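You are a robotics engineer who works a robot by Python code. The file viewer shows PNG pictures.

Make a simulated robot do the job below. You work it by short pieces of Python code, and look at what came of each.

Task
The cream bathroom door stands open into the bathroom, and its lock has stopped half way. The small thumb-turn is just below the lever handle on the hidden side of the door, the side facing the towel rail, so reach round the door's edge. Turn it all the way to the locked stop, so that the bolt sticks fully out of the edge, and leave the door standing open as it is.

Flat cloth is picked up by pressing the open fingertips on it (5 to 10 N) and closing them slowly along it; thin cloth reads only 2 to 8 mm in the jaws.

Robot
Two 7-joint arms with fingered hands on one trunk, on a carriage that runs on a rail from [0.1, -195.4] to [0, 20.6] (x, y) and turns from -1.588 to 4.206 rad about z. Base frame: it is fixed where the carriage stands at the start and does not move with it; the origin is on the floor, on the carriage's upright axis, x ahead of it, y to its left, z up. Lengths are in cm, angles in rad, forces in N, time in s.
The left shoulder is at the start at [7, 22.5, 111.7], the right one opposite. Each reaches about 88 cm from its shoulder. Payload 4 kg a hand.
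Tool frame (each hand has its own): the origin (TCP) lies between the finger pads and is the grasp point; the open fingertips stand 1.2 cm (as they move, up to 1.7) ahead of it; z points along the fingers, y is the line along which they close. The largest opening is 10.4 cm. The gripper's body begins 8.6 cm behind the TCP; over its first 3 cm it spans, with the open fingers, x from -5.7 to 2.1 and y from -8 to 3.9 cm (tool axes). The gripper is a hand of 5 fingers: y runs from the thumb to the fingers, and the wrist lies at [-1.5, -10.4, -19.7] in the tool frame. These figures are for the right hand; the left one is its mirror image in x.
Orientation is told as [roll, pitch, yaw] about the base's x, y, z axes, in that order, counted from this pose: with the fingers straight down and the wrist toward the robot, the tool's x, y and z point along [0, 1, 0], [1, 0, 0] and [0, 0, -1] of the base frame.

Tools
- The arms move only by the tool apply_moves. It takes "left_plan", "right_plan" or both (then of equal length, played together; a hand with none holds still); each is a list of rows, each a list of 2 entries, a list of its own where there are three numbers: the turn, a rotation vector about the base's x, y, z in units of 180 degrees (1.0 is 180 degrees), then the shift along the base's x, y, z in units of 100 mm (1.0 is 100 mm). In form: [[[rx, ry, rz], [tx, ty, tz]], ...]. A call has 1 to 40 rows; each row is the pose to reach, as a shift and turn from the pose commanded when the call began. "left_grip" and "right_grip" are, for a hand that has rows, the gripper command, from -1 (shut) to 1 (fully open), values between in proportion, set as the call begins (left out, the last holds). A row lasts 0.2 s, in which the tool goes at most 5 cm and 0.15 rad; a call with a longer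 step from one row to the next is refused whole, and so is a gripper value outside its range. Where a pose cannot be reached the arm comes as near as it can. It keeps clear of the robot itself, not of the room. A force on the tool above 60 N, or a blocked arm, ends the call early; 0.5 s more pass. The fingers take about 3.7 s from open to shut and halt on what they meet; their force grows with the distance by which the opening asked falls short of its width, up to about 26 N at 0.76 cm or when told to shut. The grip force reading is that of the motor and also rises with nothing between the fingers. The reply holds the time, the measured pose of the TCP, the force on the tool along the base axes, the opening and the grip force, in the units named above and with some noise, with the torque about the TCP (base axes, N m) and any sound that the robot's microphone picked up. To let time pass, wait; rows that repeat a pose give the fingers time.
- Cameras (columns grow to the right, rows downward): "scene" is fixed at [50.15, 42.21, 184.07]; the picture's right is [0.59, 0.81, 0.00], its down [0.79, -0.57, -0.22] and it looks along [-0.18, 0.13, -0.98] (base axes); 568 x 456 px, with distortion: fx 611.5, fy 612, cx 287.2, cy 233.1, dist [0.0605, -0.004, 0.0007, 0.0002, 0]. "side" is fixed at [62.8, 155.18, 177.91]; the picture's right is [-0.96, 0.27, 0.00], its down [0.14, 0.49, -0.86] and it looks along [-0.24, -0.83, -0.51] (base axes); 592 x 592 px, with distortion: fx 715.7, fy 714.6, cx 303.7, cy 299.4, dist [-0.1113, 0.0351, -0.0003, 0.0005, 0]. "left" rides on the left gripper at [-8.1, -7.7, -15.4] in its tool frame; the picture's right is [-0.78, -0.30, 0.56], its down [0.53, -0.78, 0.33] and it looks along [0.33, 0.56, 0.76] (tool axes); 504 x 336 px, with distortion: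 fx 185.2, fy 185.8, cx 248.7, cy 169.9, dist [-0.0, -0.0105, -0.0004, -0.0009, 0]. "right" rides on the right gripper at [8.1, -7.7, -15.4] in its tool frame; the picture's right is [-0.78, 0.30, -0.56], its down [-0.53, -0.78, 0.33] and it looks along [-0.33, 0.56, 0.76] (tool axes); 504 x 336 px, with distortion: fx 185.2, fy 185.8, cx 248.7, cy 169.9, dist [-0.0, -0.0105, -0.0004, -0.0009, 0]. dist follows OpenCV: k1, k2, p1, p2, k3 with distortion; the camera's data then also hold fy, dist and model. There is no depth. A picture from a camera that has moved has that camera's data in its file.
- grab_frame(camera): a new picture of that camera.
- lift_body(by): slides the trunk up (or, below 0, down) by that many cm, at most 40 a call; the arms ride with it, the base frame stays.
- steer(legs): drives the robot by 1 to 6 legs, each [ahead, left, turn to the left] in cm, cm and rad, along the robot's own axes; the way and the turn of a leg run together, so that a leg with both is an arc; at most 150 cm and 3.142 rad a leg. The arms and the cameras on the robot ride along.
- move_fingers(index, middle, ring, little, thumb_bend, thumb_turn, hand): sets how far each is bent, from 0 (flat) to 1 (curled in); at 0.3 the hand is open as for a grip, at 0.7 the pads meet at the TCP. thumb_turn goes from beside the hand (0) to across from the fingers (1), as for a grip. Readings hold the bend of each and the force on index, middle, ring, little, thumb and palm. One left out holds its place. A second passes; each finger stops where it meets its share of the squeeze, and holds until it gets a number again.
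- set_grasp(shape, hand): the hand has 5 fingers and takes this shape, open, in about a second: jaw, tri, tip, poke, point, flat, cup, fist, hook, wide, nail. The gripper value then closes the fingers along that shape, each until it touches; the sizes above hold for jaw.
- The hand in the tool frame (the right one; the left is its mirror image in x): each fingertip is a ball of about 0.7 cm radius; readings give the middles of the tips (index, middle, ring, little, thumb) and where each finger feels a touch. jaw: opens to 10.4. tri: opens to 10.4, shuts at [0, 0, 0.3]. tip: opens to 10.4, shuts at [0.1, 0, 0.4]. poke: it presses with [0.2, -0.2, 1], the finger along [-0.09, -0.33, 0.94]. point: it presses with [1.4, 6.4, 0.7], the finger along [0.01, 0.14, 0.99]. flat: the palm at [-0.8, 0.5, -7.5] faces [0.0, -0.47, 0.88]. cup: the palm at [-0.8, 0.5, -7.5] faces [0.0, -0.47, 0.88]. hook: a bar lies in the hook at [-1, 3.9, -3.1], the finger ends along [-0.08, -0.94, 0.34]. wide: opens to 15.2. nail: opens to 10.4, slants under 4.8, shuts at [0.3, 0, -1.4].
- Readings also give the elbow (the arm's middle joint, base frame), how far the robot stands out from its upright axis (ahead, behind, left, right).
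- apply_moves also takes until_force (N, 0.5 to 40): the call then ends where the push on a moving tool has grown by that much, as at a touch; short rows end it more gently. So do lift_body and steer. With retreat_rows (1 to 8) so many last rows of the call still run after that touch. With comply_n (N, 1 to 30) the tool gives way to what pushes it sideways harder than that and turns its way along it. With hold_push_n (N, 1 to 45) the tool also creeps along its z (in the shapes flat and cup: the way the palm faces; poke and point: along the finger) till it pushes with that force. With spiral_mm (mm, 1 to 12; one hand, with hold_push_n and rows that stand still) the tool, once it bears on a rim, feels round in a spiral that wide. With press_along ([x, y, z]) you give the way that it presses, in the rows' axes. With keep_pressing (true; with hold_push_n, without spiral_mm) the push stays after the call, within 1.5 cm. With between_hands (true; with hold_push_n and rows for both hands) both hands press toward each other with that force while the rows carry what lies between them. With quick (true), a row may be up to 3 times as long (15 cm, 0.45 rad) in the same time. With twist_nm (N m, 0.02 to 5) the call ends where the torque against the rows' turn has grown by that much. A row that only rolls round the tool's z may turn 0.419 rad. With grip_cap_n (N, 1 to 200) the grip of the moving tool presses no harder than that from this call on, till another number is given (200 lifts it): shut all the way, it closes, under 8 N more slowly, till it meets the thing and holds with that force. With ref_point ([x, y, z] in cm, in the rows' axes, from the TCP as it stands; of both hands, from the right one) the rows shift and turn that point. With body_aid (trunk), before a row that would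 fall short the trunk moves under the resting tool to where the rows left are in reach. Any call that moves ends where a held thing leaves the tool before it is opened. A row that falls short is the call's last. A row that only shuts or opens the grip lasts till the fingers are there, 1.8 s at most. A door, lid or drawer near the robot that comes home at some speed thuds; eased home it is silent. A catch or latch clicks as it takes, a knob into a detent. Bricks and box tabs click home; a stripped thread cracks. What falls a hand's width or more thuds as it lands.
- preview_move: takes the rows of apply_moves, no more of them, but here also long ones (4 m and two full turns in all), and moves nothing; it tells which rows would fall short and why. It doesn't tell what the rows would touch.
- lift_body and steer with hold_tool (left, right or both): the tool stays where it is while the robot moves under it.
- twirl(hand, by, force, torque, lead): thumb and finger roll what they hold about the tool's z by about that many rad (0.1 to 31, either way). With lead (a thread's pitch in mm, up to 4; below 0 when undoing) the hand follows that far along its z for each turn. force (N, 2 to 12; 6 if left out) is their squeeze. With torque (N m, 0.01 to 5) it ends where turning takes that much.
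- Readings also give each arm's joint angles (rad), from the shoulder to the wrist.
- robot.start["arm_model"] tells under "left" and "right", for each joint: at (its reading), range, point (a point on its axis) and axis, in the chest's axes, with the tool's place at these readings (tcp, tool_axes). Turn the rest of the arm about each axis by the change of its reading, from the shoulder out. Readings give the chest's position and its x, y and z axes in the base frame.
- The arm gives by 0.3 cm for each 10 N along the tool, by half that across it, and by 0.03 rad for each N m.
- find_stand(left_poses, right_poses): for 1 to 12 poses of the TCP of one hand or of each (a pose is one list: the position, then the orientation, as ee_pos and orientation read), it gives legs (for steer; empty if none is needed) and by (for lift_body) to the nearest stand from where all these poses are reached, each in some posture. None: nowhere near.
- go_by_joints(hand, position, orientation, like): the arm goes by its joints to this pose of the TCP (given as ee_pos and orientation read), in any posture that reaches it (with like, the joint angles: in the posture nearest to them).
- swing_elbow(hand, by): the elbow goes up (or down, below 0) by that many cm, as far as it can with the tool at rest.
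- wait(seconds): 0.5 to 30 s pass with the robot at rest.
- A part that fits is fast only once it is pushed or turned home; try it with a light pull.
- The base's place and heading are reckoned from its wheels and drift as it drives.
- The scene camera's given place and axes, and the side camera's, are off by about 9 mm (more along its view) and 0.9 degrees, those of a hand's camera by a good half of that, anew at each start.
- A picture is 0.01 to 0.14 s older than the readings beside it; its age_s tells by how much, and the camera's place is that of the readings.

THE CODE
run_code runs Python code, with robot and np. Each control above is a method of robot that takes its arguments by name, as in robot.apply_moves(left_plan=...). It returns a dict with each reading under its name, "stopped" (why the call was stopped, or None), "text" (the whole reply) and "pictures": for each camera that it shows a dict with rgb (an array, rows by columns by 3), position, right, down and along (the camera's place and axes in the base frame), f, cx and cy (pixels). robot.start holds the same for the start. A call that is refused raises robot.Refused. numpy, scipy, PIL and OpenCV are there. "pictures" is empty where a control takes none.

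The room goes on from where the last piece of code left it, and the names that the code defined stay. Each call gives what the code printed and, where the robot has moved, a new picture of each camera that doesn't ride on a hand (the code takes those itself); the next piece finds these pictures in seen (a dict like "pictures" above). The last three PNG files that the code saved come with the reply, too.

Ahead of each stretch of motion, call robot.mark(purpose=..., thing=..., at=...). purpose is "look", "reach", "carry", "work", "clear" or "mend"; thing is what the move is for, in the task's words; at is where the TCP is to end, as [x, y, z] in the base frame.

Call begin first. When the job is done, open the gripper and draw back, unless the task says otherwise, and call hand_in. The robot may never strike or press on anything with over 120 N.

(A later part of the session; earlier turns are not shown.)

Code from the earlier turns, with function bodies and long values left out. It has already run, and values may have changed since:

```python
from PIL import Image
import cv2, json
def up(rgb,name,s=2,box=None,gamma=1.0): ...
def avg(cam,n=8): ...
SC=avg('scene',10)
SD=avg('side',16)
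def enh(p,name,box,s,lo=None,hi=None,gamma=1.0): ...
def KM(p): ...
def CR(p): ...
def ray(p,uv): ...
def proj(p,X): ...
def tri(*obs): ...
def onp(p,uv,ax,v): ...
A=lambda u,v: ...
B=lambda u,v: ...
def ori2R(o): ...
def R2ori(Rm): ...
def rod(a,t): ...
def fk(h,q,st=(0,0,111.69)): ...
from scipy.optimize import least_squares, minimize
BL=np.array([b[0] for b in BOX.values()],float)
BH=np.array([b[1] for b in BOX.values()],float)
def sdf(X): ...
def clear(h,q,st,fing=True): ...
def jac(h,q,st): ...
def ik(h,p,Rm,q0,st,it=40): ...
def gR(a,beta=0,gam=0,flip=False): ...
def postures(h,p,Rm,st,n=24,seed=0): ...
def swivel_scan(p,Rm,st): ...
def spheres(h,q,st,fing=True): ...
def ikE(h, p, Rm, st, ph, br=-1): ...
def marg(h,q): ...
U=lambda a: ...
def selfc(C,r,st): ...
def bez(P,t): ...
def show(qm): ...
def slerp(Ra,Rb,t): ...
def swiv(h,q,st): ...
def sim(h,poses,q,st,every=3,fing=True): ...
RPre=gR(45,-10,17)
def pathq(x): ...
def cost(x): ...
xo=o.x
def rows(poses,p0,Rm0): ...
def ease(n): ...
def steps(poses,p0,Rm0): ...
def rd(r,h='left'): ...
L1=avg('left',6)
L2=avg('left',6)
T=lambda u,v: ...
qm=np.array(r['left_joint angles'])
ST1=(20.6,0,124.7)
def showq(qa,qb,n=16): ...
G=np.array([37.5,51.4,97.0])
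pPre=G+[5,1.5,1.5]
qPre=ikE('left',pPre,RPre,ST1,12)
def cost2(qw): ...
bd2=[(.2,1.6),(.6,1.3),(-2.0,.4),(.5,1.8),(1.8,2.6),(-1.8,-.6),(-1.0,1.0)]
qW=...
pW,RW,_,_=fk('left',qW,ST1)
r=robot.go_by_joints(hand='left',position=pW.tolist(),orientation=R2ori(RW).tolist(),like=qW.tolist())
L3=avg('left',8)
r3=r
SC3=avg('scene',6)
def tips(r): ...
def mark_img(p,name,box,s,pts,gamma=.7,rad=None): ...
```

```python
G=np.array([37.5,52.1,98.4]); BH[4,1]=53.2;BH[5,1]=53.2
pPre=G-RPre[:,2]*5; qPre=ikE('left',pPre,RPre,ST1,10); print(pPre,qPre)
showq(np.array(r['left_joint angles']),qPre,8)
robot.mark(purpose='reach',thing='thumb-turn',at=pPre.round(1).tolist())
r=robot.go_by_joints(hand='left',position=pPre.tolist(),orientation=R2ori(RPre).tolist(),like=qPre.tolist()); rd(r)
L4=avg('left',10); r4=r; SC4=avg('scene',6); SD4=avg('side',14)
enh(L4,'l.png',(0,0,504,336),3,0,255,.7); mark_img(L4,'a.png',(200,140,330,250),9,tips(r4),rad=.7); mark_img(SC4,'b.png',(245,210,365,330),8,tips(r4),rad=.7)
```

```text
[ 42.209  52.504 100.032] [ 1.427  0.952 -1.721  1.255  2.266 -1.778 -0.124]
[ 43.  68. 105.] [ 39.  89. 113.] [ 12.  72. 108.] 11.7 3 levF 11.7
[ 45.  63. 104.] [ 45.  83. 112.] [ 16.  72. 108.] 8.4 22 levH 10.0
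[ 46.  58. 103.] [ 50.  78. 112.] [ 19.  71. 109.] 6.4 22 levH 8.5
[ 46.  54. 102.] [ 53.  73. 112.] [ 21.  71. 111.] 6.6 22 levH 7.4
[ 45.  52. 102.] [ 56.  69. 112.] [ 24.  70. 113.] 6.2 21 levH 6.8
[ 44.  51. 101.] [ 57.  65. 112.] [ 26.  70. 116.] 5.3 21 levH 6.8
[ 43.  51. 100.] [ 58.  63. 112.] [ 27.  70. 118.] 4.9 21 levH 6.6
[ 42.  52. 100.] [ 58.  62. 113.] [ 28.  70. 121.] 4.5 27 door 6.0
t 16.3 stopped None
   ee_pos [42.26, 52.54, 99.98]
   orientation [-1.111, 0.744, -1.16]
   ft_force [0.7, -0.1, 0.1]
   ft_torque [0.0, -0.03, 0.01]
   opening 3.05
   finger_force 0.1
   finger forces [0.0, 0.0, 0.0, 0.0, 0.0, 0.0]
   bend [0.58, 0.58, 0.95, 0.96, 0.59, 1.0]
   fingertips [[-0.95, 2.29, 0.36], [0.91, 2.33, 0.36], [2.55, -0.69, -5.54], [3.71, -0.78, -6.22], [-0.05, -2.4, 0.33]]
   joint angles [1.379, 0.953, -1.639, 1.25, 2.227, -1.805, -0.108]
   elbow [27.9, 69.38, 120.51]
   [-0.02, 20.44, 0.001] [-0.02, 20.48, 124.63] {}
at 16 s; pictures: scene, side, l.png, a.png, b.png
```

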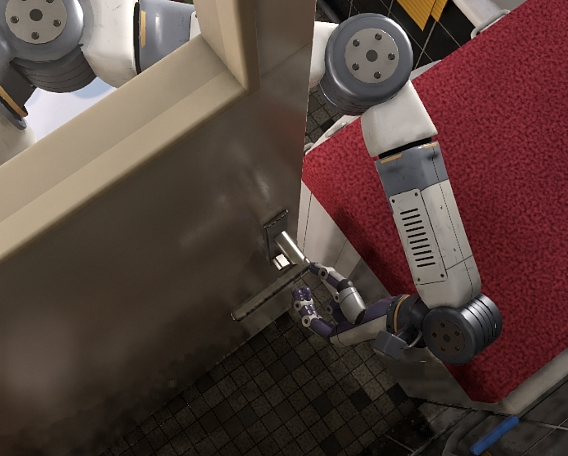

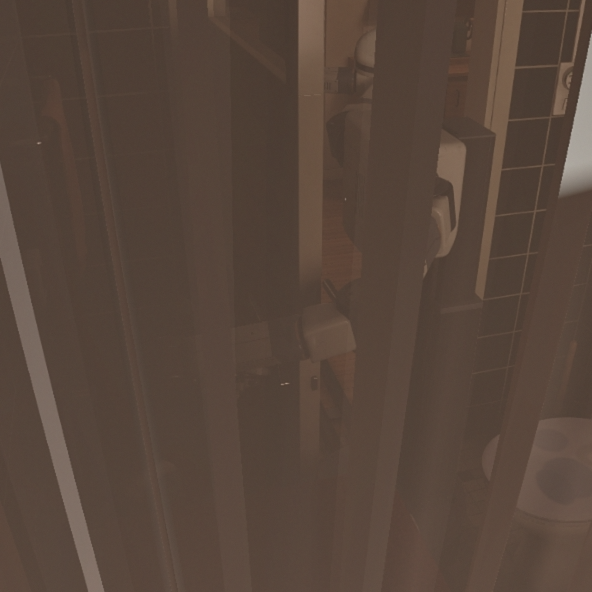

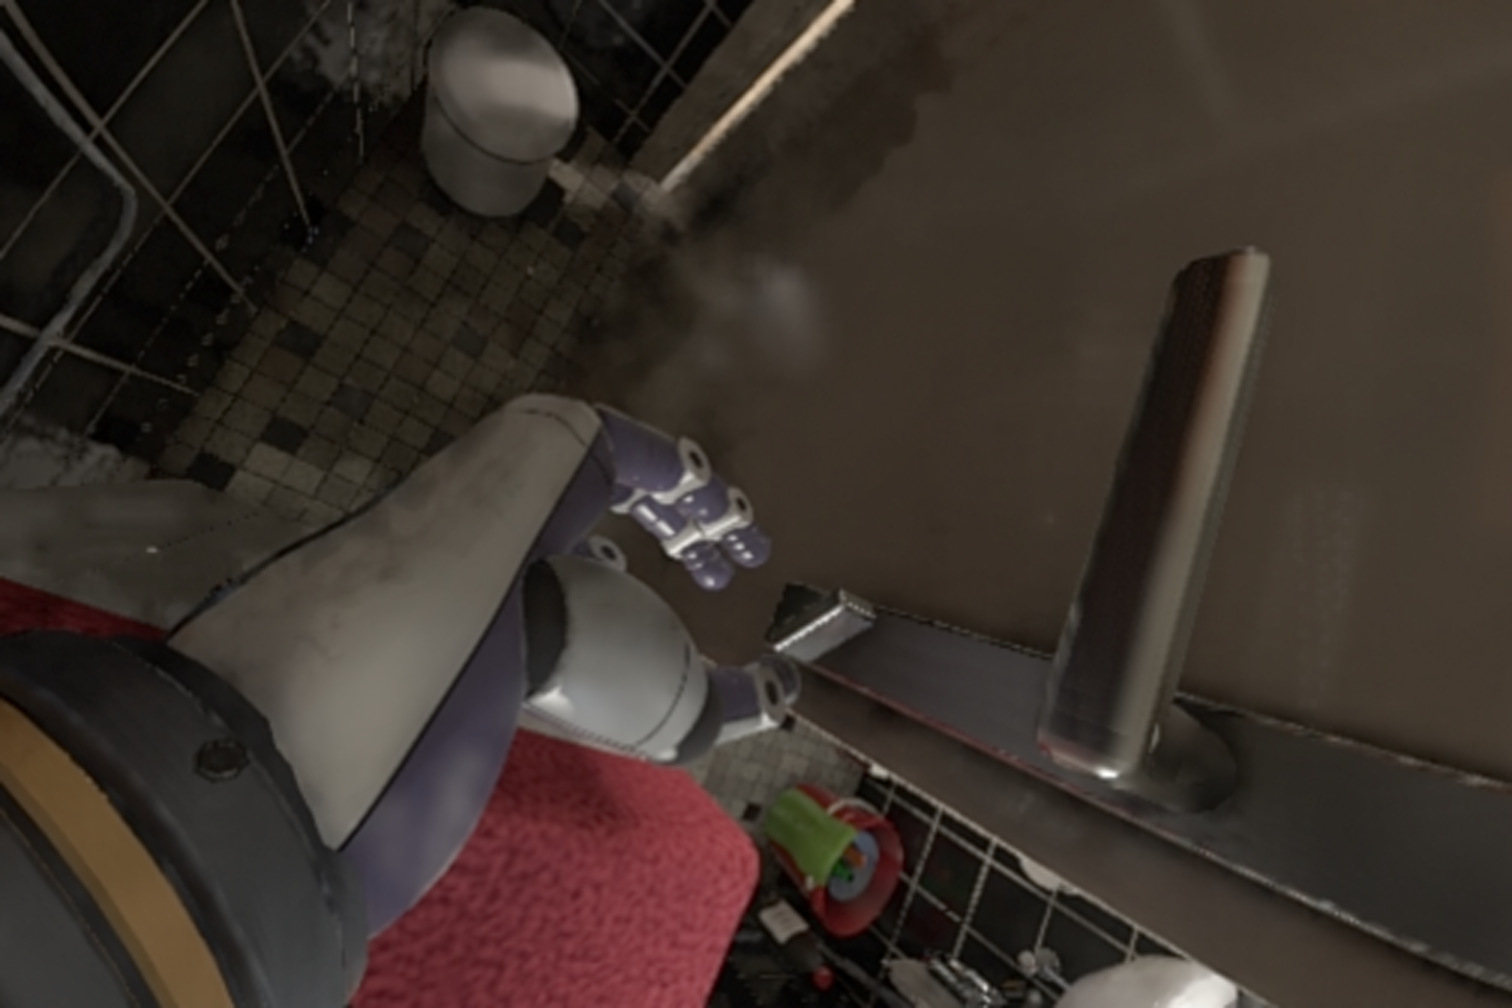

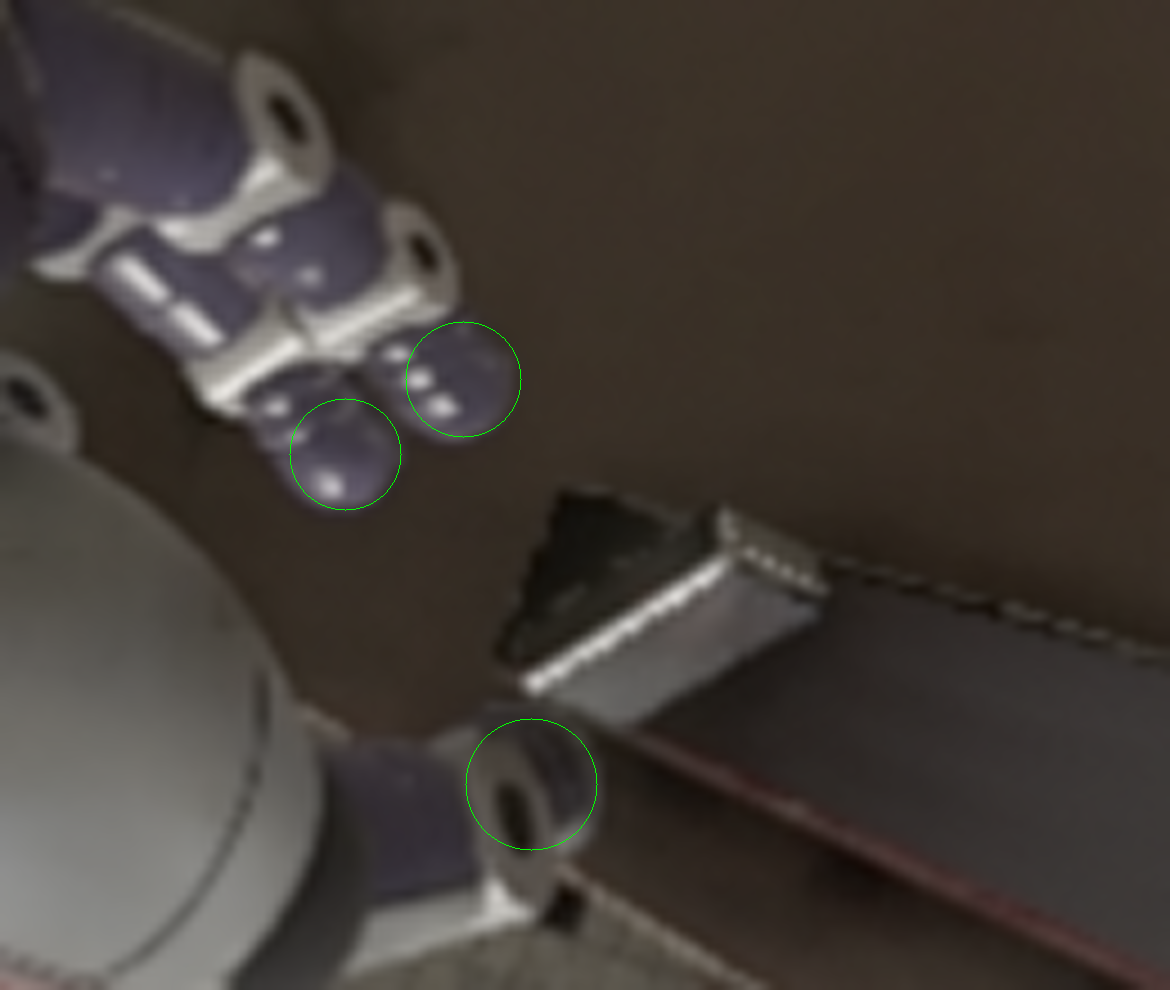

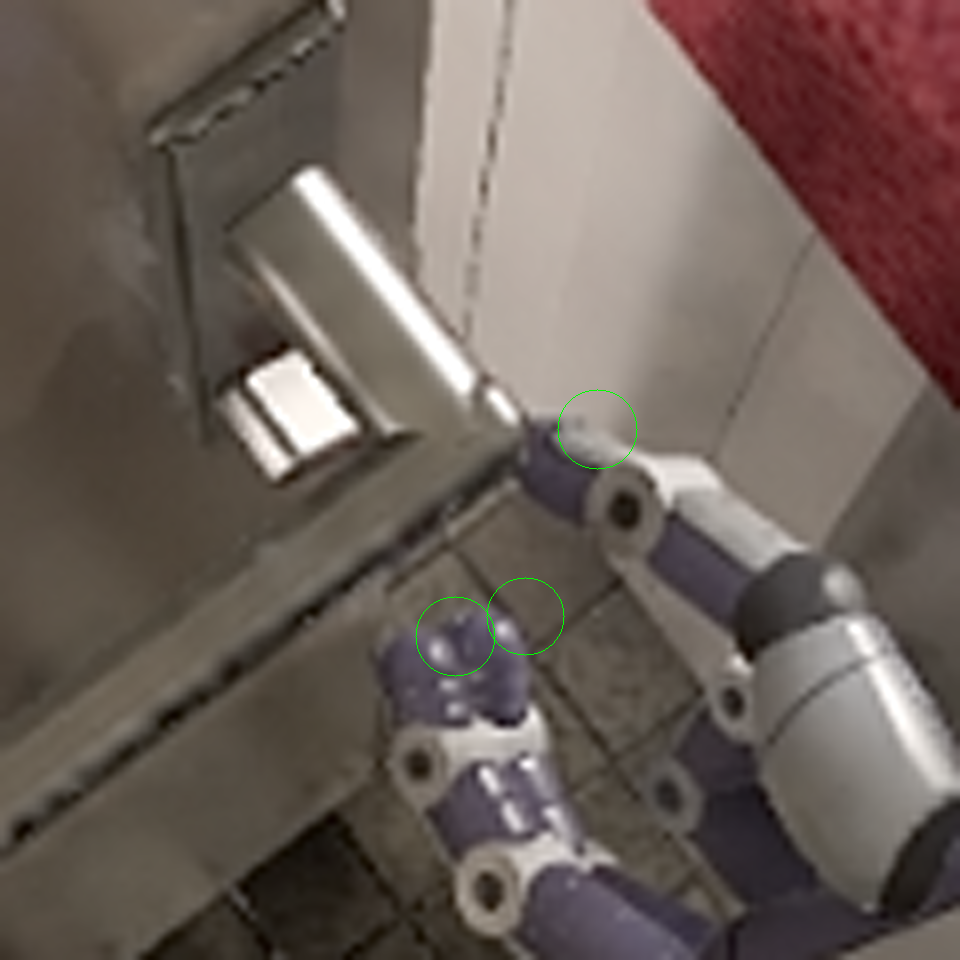

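```python
def Z(o,s): return lambda u,v:np.array([(u+.5)/s-.5+o[0],(v+.5)/s-.5+o[1]])
a4=Z((200,140),9);a3=Z((215,140),8);s4=Z((245,210),8)
oL=np.array([-.8,-.6]);oS=np.array([-5.1,4.2])
N=lambda a:np.array([0,np.cos(np.radians(a)),np.sin(np.radians(a))])
def corner(x,i,j,k): return x[:3]+np.array([1,0,0])*i*x[4]+N(x[3])*j*x[5]+U(x[3])*k*x[6]
obs=[(L4,a4(735,555)-oL,(1,1,-1),1),(L4,a4(525,692)-oL,(1,1,1),1),(L4,a4(722,508)-oL,(1,-1,-1),1),(L4,a4(828,602)-oL,(-1,1,-1),1),(L4,a4(620,735)-oL,(-1,1,1),1),
 (L3,a3(918,232)-oL,(1,1,-1),.6),(L3,a3(1020,236)-oL,(-1,1,-1),.6),(L3,a3(897,415)-oL,(1,1,1),.6),(L3,a3(1003,422)-oL,(-1,1,1),.6),
 (SC4,s4(215,400)-oS,(-1,-1,-1),1),(SC4,s4(275,483)-oS,(1,-1,-1),1),(SC4,s4(243,380)-oS,(-1,1,-1),1),(SC4,s4(298,460)-oS,(1,1,-1),1)]
f=lambda x:np.concatenate([(proj(p,corner(x,*c))[0]-uv)*w for p,uv,c,w in obs])
o=least_squares(f,np.r_[G,45,1,.35,2]);BLD=o.x;print(BLD,f(BLD).round(1))
print('plate low corners',onp(L4,a4(562,490)-oL,0,BLD[0]-BLD[4]),onp(L4,a4(495,665)-oL,0,BLD[0]-BLD[4]))
print('plate sides',[onp(L4,a4(*uv)-oL,0,BLD[0]-BLD[4]) for uv in [(860,570),(1160,658),(660,752),(1130,975)]])
def drawblade(p,name,box,s,x,off,gamma=.6,pts=()):
    enh(p,name,box,s,0,255,gamma); im=np.array(Image.open(name))
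    P=lambda X:tuple(int(v) for v in (proj(p,X)[0]+off-box[:2]+.5)*s-.5)
    import itertools
    cs=list(itertools.product((-1,1),repeat=3))
    for a in cs:
        for b in cs:
            if sum(i!=j for i,j in zip(a,b))==1: cv2.line(im,P(corner(x,*a)),P(corner(x,*b)),(0,255,255),1)
    for X in pts: cv2.circle(im,P(X),int(.7*p['f']*s/((X-p['position'])@p['along'])),(0,255,0),1)
    Image.fromarray(im).save(name)
drawblade(L4,'a.png',(230,170,310,240),12,BLD,oL)
enh(SD4,'b.png',(230,340,340,410),10,gamma=.7)
print(tips(r4))
```

```text
[37.515 51.747 98.636 44.465  0.909  0.366  1.877] [ 0.1 -0.2  0.2  0.   0.2 -0.1 -0.1  0.3 -0.1 -0.1  0.1  0.1 -0.3  0.5 -0.5 -0.4 -1.   0.2 -0.1 -0.1  0.  -0.1 -0.6 -0.5  0.2 -0. ]
plate low corners [36.606 50.244 94.144] [36.606 53.188 94.352]
plate sides [array([ 36.606,  50.141, 100.539]), array([ 36.606,  50.15 , 104.857]), array([36.606, 53.297, 98.434]), array([ 36.606,  53.279, 105.68 ])]
[[ 42.438  50.269  98.938]
 [ 42.755  51.606  97.684]
 [ 41.236  54.095 101.531]]
at 16 s; pictures: a.png, b.png
```

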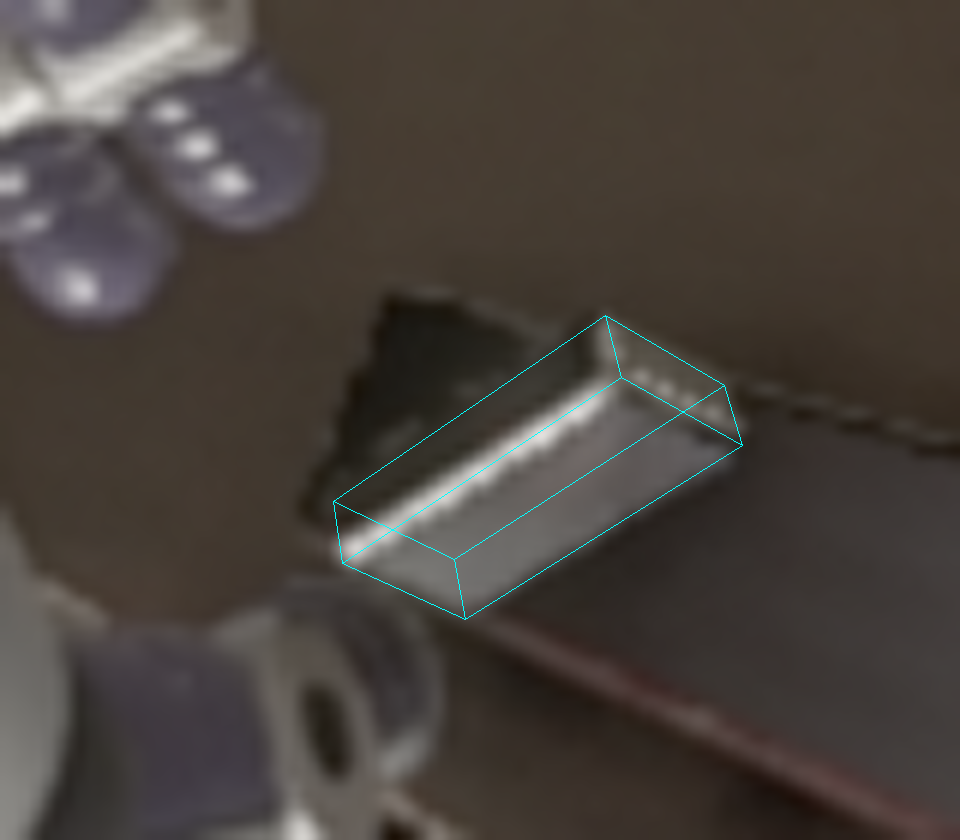

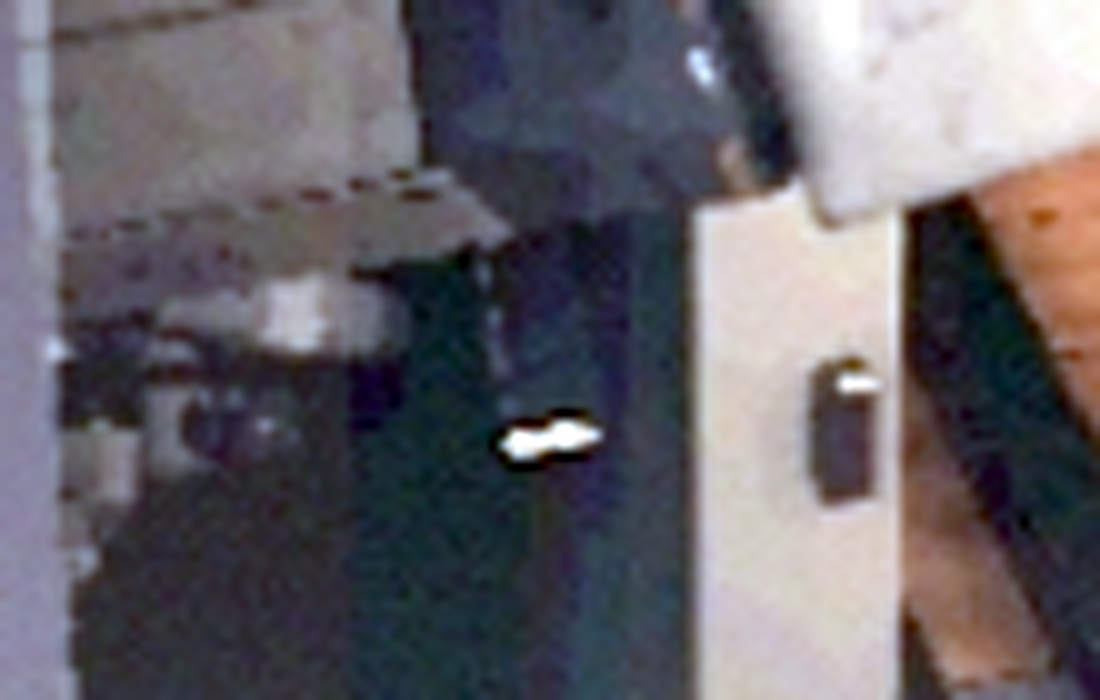

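```python
BH[0]=[35.6,55.6,200];BL[0,0]=31.2
AX=np.array([38.05,BLD[1],BLD[2]])
qn=np.array(r['left_joint angles']);pC=pPre.copy();RC=RPre.copy()
def gpose(a,b,g):
    Rm=gR(a,b,g); p=AX-Rm[:,2]*.35; p[0]=AX[0]; return p,Rm
pG,RG=gpose(44.5,0,10)
app=[(bez([pC,pG+[1.8,0,0],pG],t),slerp(RC,RG,min(1,t*1.4))) for t in ease(9)]
qg=sim('left',app,qn,ST1,4,False)
for end in [(92,8,14),(92,14,14),(0,-10,17)]:
    print(end); q=qg
    for t in np.linspace(0,1,13)[1:]:
        x=np.array([44.5,0,10])*(1-t)+np.array(end)*t; q,e=ik('left',*gpose(*x),q,ST1)
        if round(t*12)%3==0: print(x.round(0),q.round(2),swiv('left',q,ST1),' '.join(str(x) for x in clear('left',q,ST1,False)),round(e,1))
    print([(ph,float(clear('left',ikE('left',*gpose(*end),ST1,ph),ST1,False)[3]),round(marg('left',ikE('left',*gpose(*end),ST1,ph)),2)) for ph in (-10,0,10,20,30)])
    pl=app+[gpose(*(np.array([44.5,0,10])*(1-t)+np.array(end)*t)) for t in np.linspace(0,1,9)[1:]]
    print(robot.preview_move(left_plan=rows(pl,pC,RC))['text'])
```

```text
[ 42.  52. 100.] [ 1.37  0.96 -1.64  1.25  2.24 -1.81 -0.1 ] E [ 28.  70. 120.] W [ 58.  62. 112.] 7 4.7 21 levH 6.6 18.6 0.0
[40. 52. 99.] [ 1.31  0.95 -1.66  1.24  2.32 -1.85 -0.07] E [ 28.  70. 119.] W [ 57.  63. 108.] 10 5.1 21 levH 6.6 18.5 0.0
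[38. 52. 99.] [ 1.29  0.98 -1.67  1.28  2.34 -1.84 -0.05] E [ 27.  70. 119.] W [ 56.  63. 107.] 11 5.1 21 levH 7.5 18.8 0.0
(92, 8, 14)
[56.  2. 11.] [ 1.35  1.   -1.71  1.35  2.25 -1.81  0.13] 11 4.3 21 levH 7.7 0.0
[68.  4. 12.] [ 1.41  1.   -1.74  1.42  2.16 -1.79  0.32] 11 3.5 21 levH 7.4 0.0
[80.  6. 13.] [ 1.46  1.   -1.78  1.48  2.06 -1.79  0.5 ] 11 2.9 21 levH 6.4 0.0
[92.  8. 14.] [ 1.51  0.98 -1.82  1.54  1.98 -1.8   0.69] 11 2.6 21 levH 5.5 0.0
[(-10, 4.3, -0.05), (0, 4.8, 0.07), (10, 5.4, 0.19), (20, 5.7, 0.3), (30, 4.9, 0.25)]
every row is in reach
left fingertips at the last pose, as now bent (base frame): [[38.3, 50.9, 96.4], [38.1, 52.7, 96.4], [42.8, 55.0, 100.7], [43.3, 56.2, 101.0], [37.2, 51.7, 101.0]]
(92, 14, 14)
[56.  4. 11.] [ 1.34  1.   -1.71  1.34  2.27 -1.81  0.14] 11 4.4 21 levH 7.8 0.0
[68.  7. 12.] [ 1.4   1.01 -1.74  1.41  2.19 -1.78  0.33] 11 3.7 21 levH 7.9 0.0
[80. 10. 13.] [ 1.45  1.02 -1.78  1.47  2.1  -1.77  0.53] 11 3.1 21 levH 7.2 0.0
[92. 14. 14.] [ 1.5   1.02 -1.81  1.54  2.02 -1.77  0.73] 11 2.6 21 levH 6.4 0.0
[(-10, 5.3, -0.01), (0, 5.8, 0.11), (10, 6.3, 0.23), (20, 6.6, 0.34), (30, 6.0, 0.23)]
every row is in reach
left fingertips at the last pose, as now bent (base frame): [[38.4, 50.9, 96.4], [38.0, 52.7, 96.4], [42.5, 55.5, 100.7], [42.8, 56.8, 100.9], [37.2, 51.7, 101.0]]
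(0, -10, 17)
[33. -2. 12.] [ 1.24  0.99 -1.63  1.25  2.42 -1.84 -0.21] 10 5.2 21 door 7.6 0.0
[22. -5. 14.] [ 1.18  0.99 -1.59  1.21  2.51 -1.85 -0.36] 10 5.1 21 door 7.4 0.0
[11. -8. 15.] [ 1.12  0.99 -1.55  1.17  2.6  -1.88 -0.51] 10 5.1 21 door 7.1 0.0
[  0. -10.  17.] [ 1.06  0.98 -1.51  1.12  2.69 -1.92 -0.65] 10 5.0 21 door 6.7 0.0
[(-10, 5.7, -0.01), (0, 6.2, 0.05), (10, 6.7, 0.09), (20, 7.1, 0.05), (30, 6.4, -0.07)]
every row is in reach
left fingertips at the last pose, as now bent (base frame): [[38.2, 49.5, 99.5], [38.5, 49.6, 97.7], [43.4, 54.2, 97.2], [44.3, 54.6, 96.1], [37.1, 54.1, 98.6]]
at 16 s; pictures: scene, side
```

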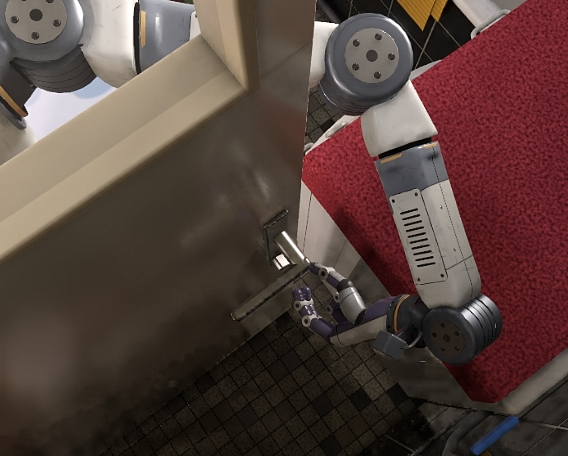

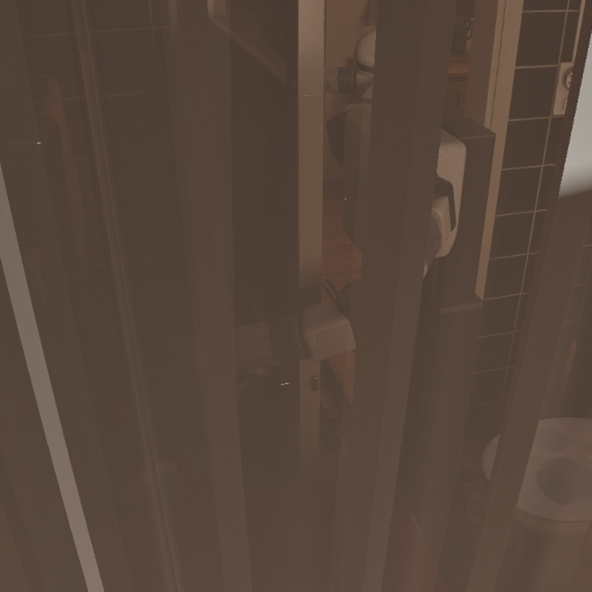

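```python
robot.mark(purpose='reach',thing='thumb-turn',at=pG.round(1).tolist())
r=robot.apply_moves(left_plan=rows(app,pC,RC),left_grip=-0.6,until_force=4); rd(r); pC,RC=pG,RG
def look(blade=BLD,n=12):
    Lx=avg('left',8);Sx=avg('scene',5);Dx=avg('side',n)
    drawblade(Lx,'a.png',(215,165,300,245),10,blade,oL,pts=tips(r)); drawblade(Sx,'b.png',(250,225,330,305),10,blade,oS,pts=tips(r)); enh(Dx,'c.png',(230,340,340,410),10,gamma=.7)
    return Lx,Sx,Dx
L5,SC5,SD5=look(); print(tips(r))
```

```text
t 18.9 stopped None
   ee_pos [38.09, 51.81, 98.75]
   orientation [-1.405, 0.765, -1.331]
   ft_force [-0.2, 0.1, 0.5]
   ft_torque [0.01, 0.0, 0.01]
   opening 2.06
   finger_force 0.0
   finger forces [0.0, 0.0, 0.0, 0.1, 0.0, 0.1]
   bend [0.62, 0.62, 0.95, 0.96, 0.62, 1.0]
   fingertips [[-0.96, 1.67, 0.5], [0.87, 1.79, 0.39], [2.43, -0.69, -5.64], [3.71, -0.78, -6.22], [-0.04, -1.72, 0.29]]
   joint angles [1.278, 0.974, -1.651, 1.274, 2.33, -1.854, -0.047]
   elbow [26.71, 70.07, 118.46]
   [-0.02, 20.44, 0.001] [-0.04, 20.49, 124.63] {}
[[37.885 49.904 98.217]
 [38.011 51.119 96.845]
 [37.51  52.951 99.935]]
at 19 s; pictures: scene, side, a.png, b.png, c.png
```

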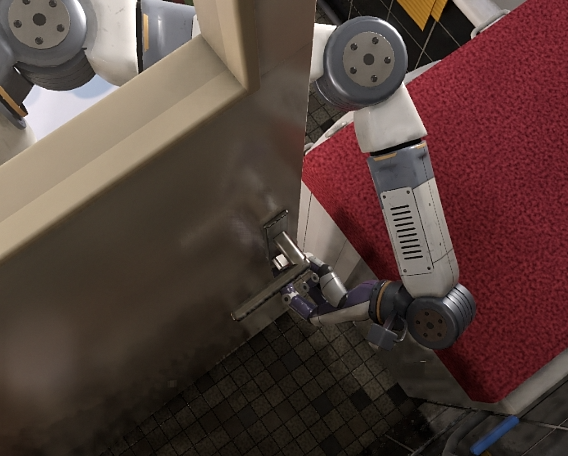

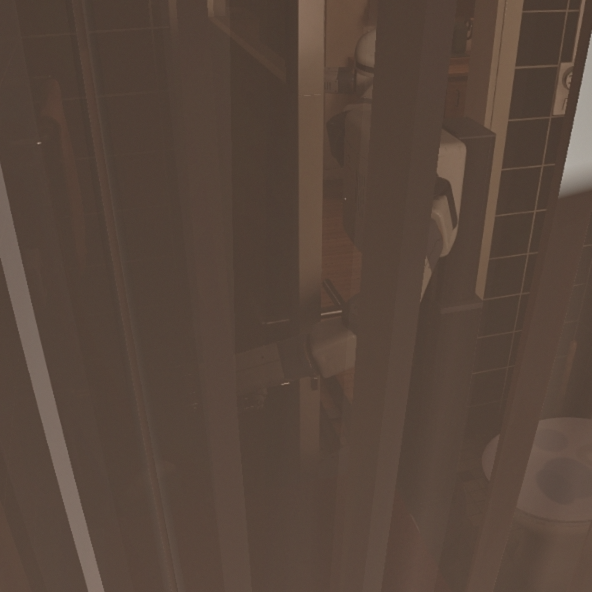

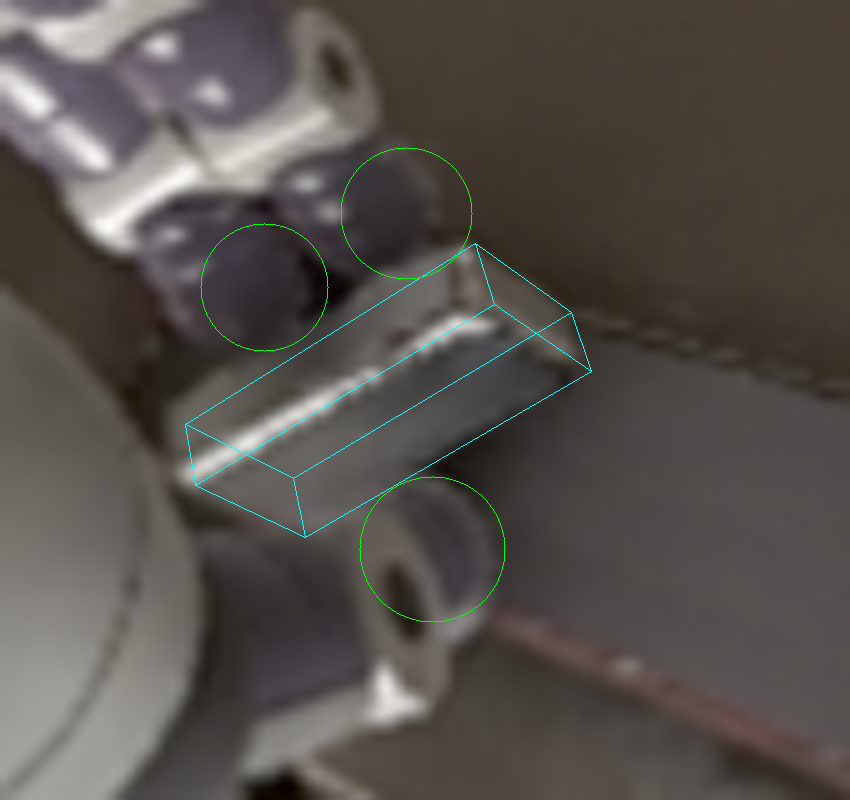

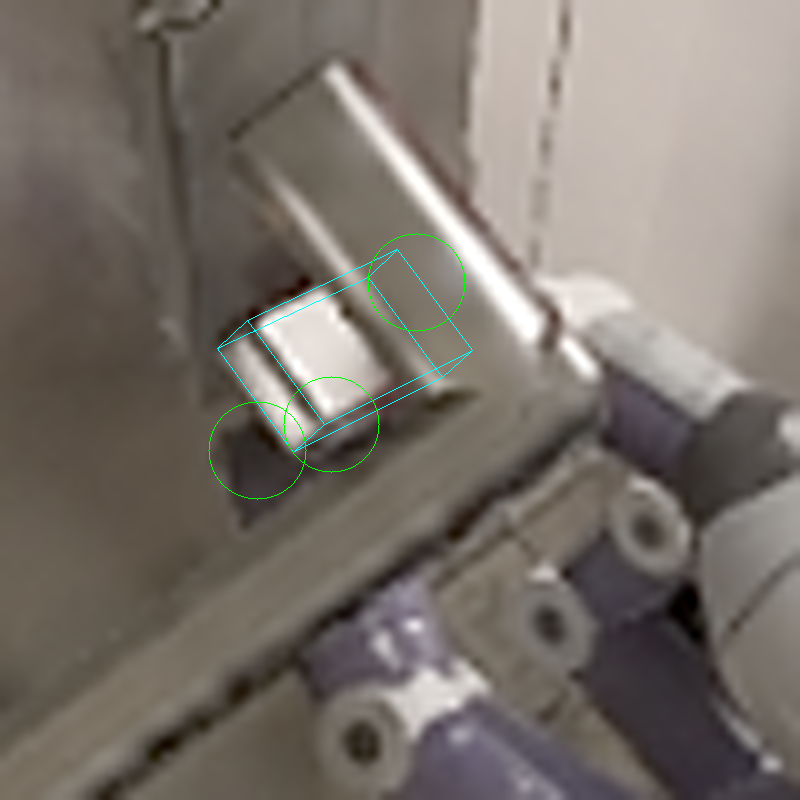

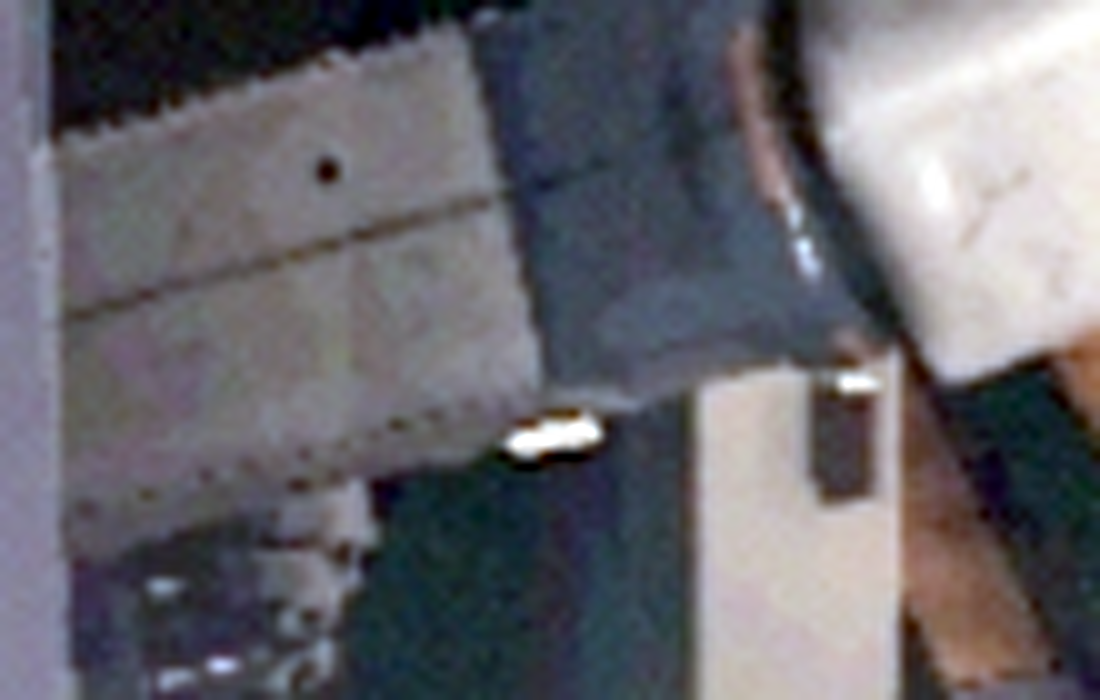

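```python
robot.mark(purpose='work',thing='thumb-turn',at=pG.round(1).tolist())
r=robot.apply_moves(left_plan=[[[0,0,0],[0,0,0]]],left_grip=-1,grip_cap_n=20); print(r['text'].split('right_ee_pos')[0])
xs=np.array([44.5,0,10.]);xe=np.array([92,10,14.])
def tp(a): return gpose(*(xs+(xe-xs)*(a-xs[0])/(xe[0]-xs[0])))
if 0.3<r['left_opening']<1.2 and not r['stopped']:
    pl=[tp(a) for a in np.linspace(44.5,62.5,6)[1:]]
    r=robot.apply_moves(left_plan=rows(pl,pC,RC),twist_nm=0.6); rd(r); pC,RC=pl[-1]
b=BLD.copy();b[3]=62.5
L6,SC6,SD6=look(b)
def prof(D): 
    g=D['rgbf'].mean(2); return (g[372:398,312:316].mean(1)/g[394:402,312:316].mean()).round(2)
for D in (SD,SD4,SD5,SD6): print(prof(D))
```

```text
time: 20.4
left_ee_pos: [37.99, 51.85, 98.65]
left_orientation: [-1.405, 0.765, -1.331]
left_ft_force: [-0.7, -0.9, 0.2]
left_mean force: [-0.37, -0.86, -0.19]
left_ft_torque: [0.01, 0.0, 0.03]
left_opening: 0.56
left_finger_force: 20.1
left_shape: tri
left_bend: [0.67, 0.67, 0.98, 0.99, 0.68, 1.0]
left_finger forces: [11.3, 9.3, 0.1, 0.1, 17.4, 0.1]
left_fingertips: [[-0.97, 1.07, 0.52], [0.85, 1.12, 0.36], [2.51, -0.71, -5.93], [3.54, -0.77, -6.6], [-0.03, -0.9, 0.21]]
left_touch: [[-1.02, 0.62, 0.42], [1.04, 0.69, 0.29], -, -, [0.0, -0.38, 0.31]]
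left_joint angles: [1.276, 0.976, -1.653, 1.276, 2.33, -1.852, -0.045]
left_elbow: [26.71, 70.07, 118.46]

t 21.9 stopped None
   ee_pos [38.06, 51.9, 98.57]
   orientation [-1.263, 1.055, -1.146]
   ft_force [1.7, -2.0, -0.5]
   ft_torque [-0.02, 0.0, -0.08]
   opening 0.53
   finger_force 19.9
   finger forces [9.7, 10.1, 0.0, 0.0, 18.8, 0.0]
   bend [0.67, 0.67, 1.0, 1.0, 0.68, 1.0]
   fingertips [[-0.93, 0.91, 0.33], [0.85, 1.12, 0.36], [2.6, -0.36, -6.62], [3.67, -0.63, -7.0], [-0.03, -0.9, 0.21]]
   joint angles [1.372, 1.004, -1.721, 1.384, 2.204, -1.794, 0.232]
   elbow [26.49, 70.56, 120.45]
   [-0.02, 20.44, 0.001] [-0.04, 20.44, 124.62] {'left_touch': [[-0.96, 0.54, 0.4], [1.02, 0.68, 0.32], None, None, [0.05, -0.39, 0.31]]}
[1.01 1.   1.   0.97 0.9  0.92 1.01 0.88 0.87 0.87 0.87 0.87 0.87 0.87 0.87 0.88 0.87 0.88 0.94 1.   1.   1.   1.   1.   1.   1.  ]
[1.01 1.   1.   0.97 0.89 0.92 1.01 0.89 0.87 0.87 0.87 0.87 0.87 0.87 0.87 0.87 0.87 0.88 0.94 1.   1.   1.   1.   1.   1.   1.  ]
[0.89 0.9  0.9  0.88 0.88 0.96 1.02 0.88 0.86 0.87 0.87 0.87 0.87 0.87 0.87 0.87 0.87 0.88 0.94 0.99 1.   1.   1.   1.   1.   1.  ]
[1.01 1.01 1.   0.97 0.9  0.9  0.98 1.01 0.89 0.87 0.87 0.88 0.88 0.88 0.88 0.88 0.88 0.89 0.91 0.97 1.   1.   1.   1.   1.   1.  ]
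at 22 s; pictures: scene, side, a.png, b.png, c.png
```

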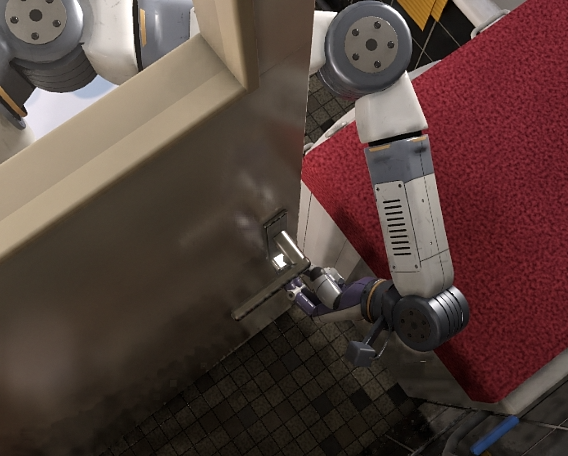

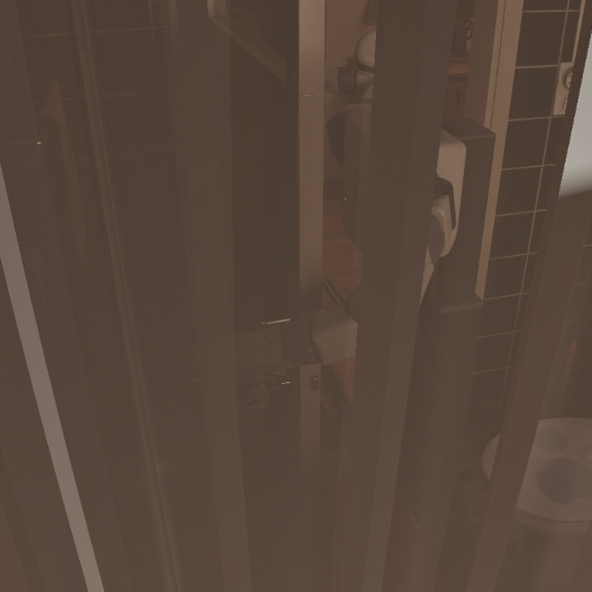

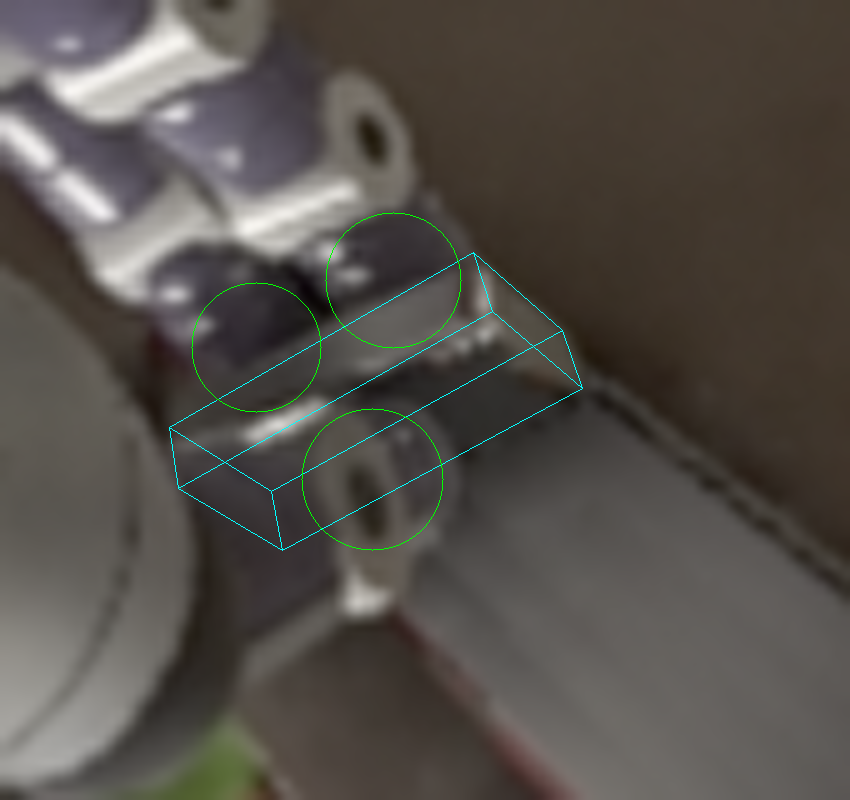

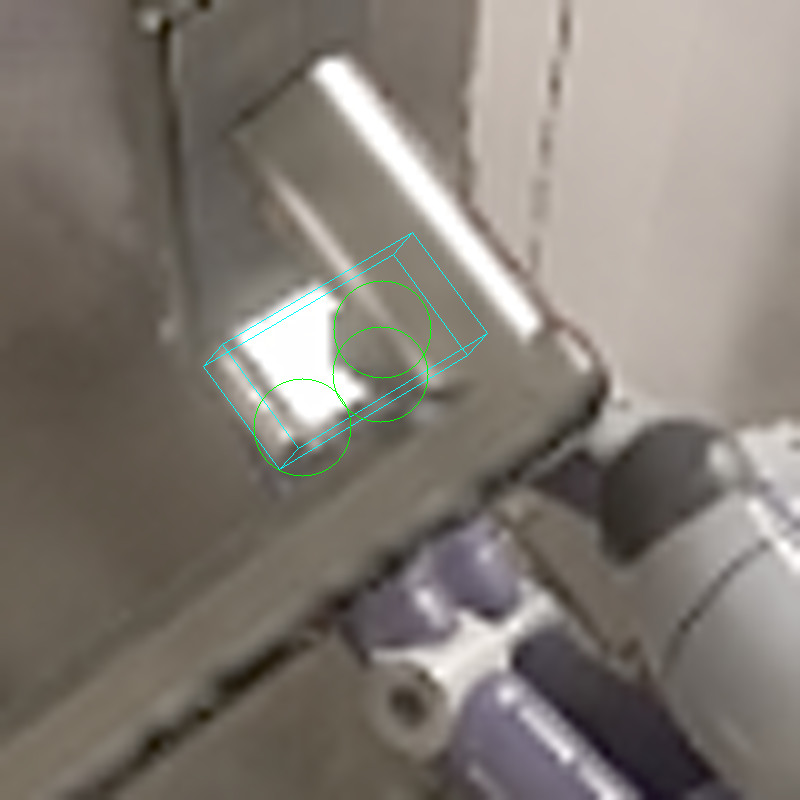

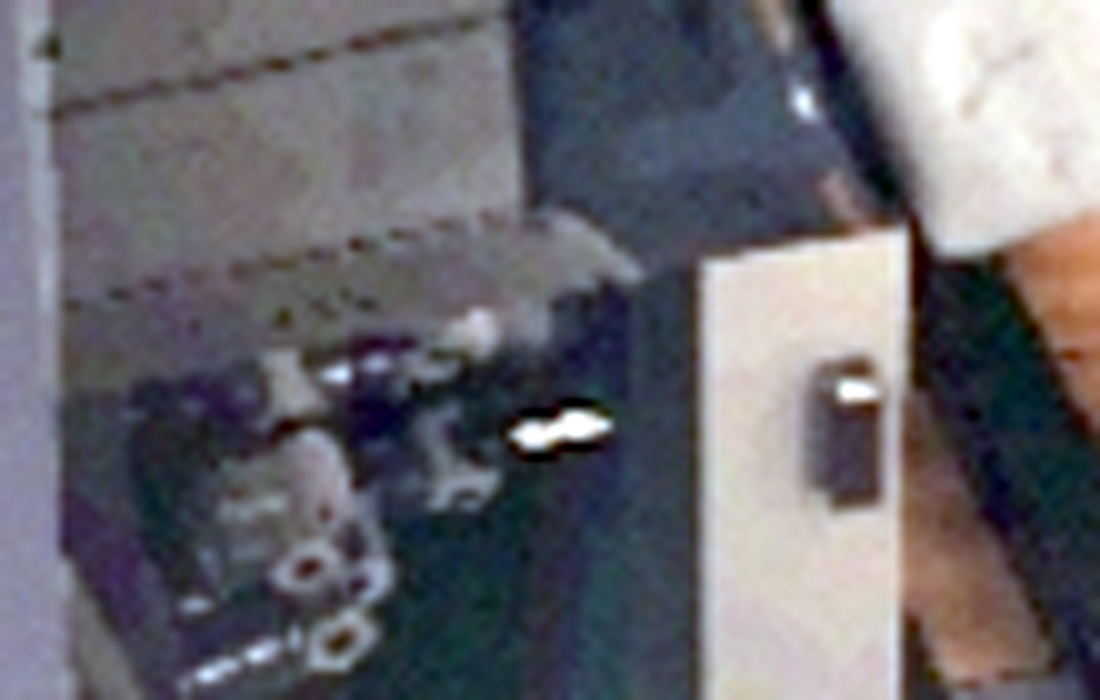

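```python
pl=[tp(a) for a in np.linspace(62.5,104,14)[1:]]
q=sim('left',pl,np.array(r['left_joint angles']),ST1,3,False)
if clear('left',q,ST1,False)[0]>2 and clear('left',q,ST1,False)[3]>3.5:
    robot.mark(purpose='work',thing='thumb-turn',at=pl[-1][0].round(1).tolist())
    r=robot.apply_moves(left_plan=rows(pl,pC,RC),twist_nm=0.35); print(r['text'].split('right_ee_pos')[0]); print(r['stopped'],r['text'].split('chest axes')[1])
    if not r['stopped']: pC,RC=pl[-1]
    b=BLD.copy();b[3]=90
    L7,SC7,SD7=look(b); print(prof(SD7))
```

```text
[38. 52. 99.] [ 1.39  1.   -1.73  1.4   2.18 -1.79  0.28] E [ 27.  71. 121.] W [ 55.  60. 110.] 11 3.7 21 levH 7.8 19.1 0.0
[38. 52. 99.] [ 1.43  1.01 -1.76  1.45  2.11 -1.78  0.44] E [ 27.  71. 122.] W [ 55.  59. 112.] 11 3.2 21 levH 7.0 19.2 0.0
[38. 52. 99.] [ 1.48  1.   -1.79  1.51  2.04 -1.79  0.59] E [ 27.  71. 122.] W [ 54.  58. 113.] 11 2.8 21 levH 6.3 19.2 0.0
[38. 52. 99.] [ 1.52  0.99 -1.81  1.55  1.97 -1.8   0.74] E [ 27.  71. 123.] W [ 54.  56. 114.] 11 2.5 21 levH 5.6 19.0 0.0
[38. 52. 99.] [ 1.55  0.98 -1.84  1.6   1.9  -1.82  0.89] E [ 28.  70. 124.] W [ 54.  54. 115.] 12 2.2 15 levH 4.9 18.9 0.0
time: 24.8
left_ee_pos: [38.08, 51.8, 98.7]
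left_orientation: [0.533, 1.22, 0.723]
left_ft_force: [0.5, -3.6, -2.2]
left_ft_torque: [-0.14, 0.03, -0.1]
left_opening: 0.57
left_finger_force: 20.1
left_shape: tri
left_bend: [0.68, 0.66, 1.0, 1.0, 0.68, 1.0]
left_finger forces: [10.4, 12.1, 0.0, 0.1, 19.2, 0.0]
left_fingertips: [[-0.7, 0.89, 0.33], [0.89, 1.19, 0.31], [2.6, -0.36, -6.62], [3.67, -0.63, -7.0], [0.11, -0.87, 0.18]]
left_touch: [[-0.62, 0.47, 0.33], [0.99, 0.8, 0.25], -, -, [0.0, -0.39, 0.32]]
left_joint angles: [1.527, 0.977, -1.819, 1.597, 1.894, -1.824, 0.892]
left_elbow: [27.63, 70.16, 123.77]

None : [[1.0, 0.0017, -0.0005], [-0.0017, 1.0, 0.0004], [0.0005, -0.0004, 1.0]]
heard: click
[1.   0.99 0.99 0.97 0.91 0.91 0.92 0.91 0.9  0.88 0.88 0.88 0.89 0.89 0.89 0.89 0.89 0.89 0.9  0.92 0.93 0.98 1.   1.   1.   1.  ]
at 25 s; pictures: scene, side, a.png, b.png, c.png
```

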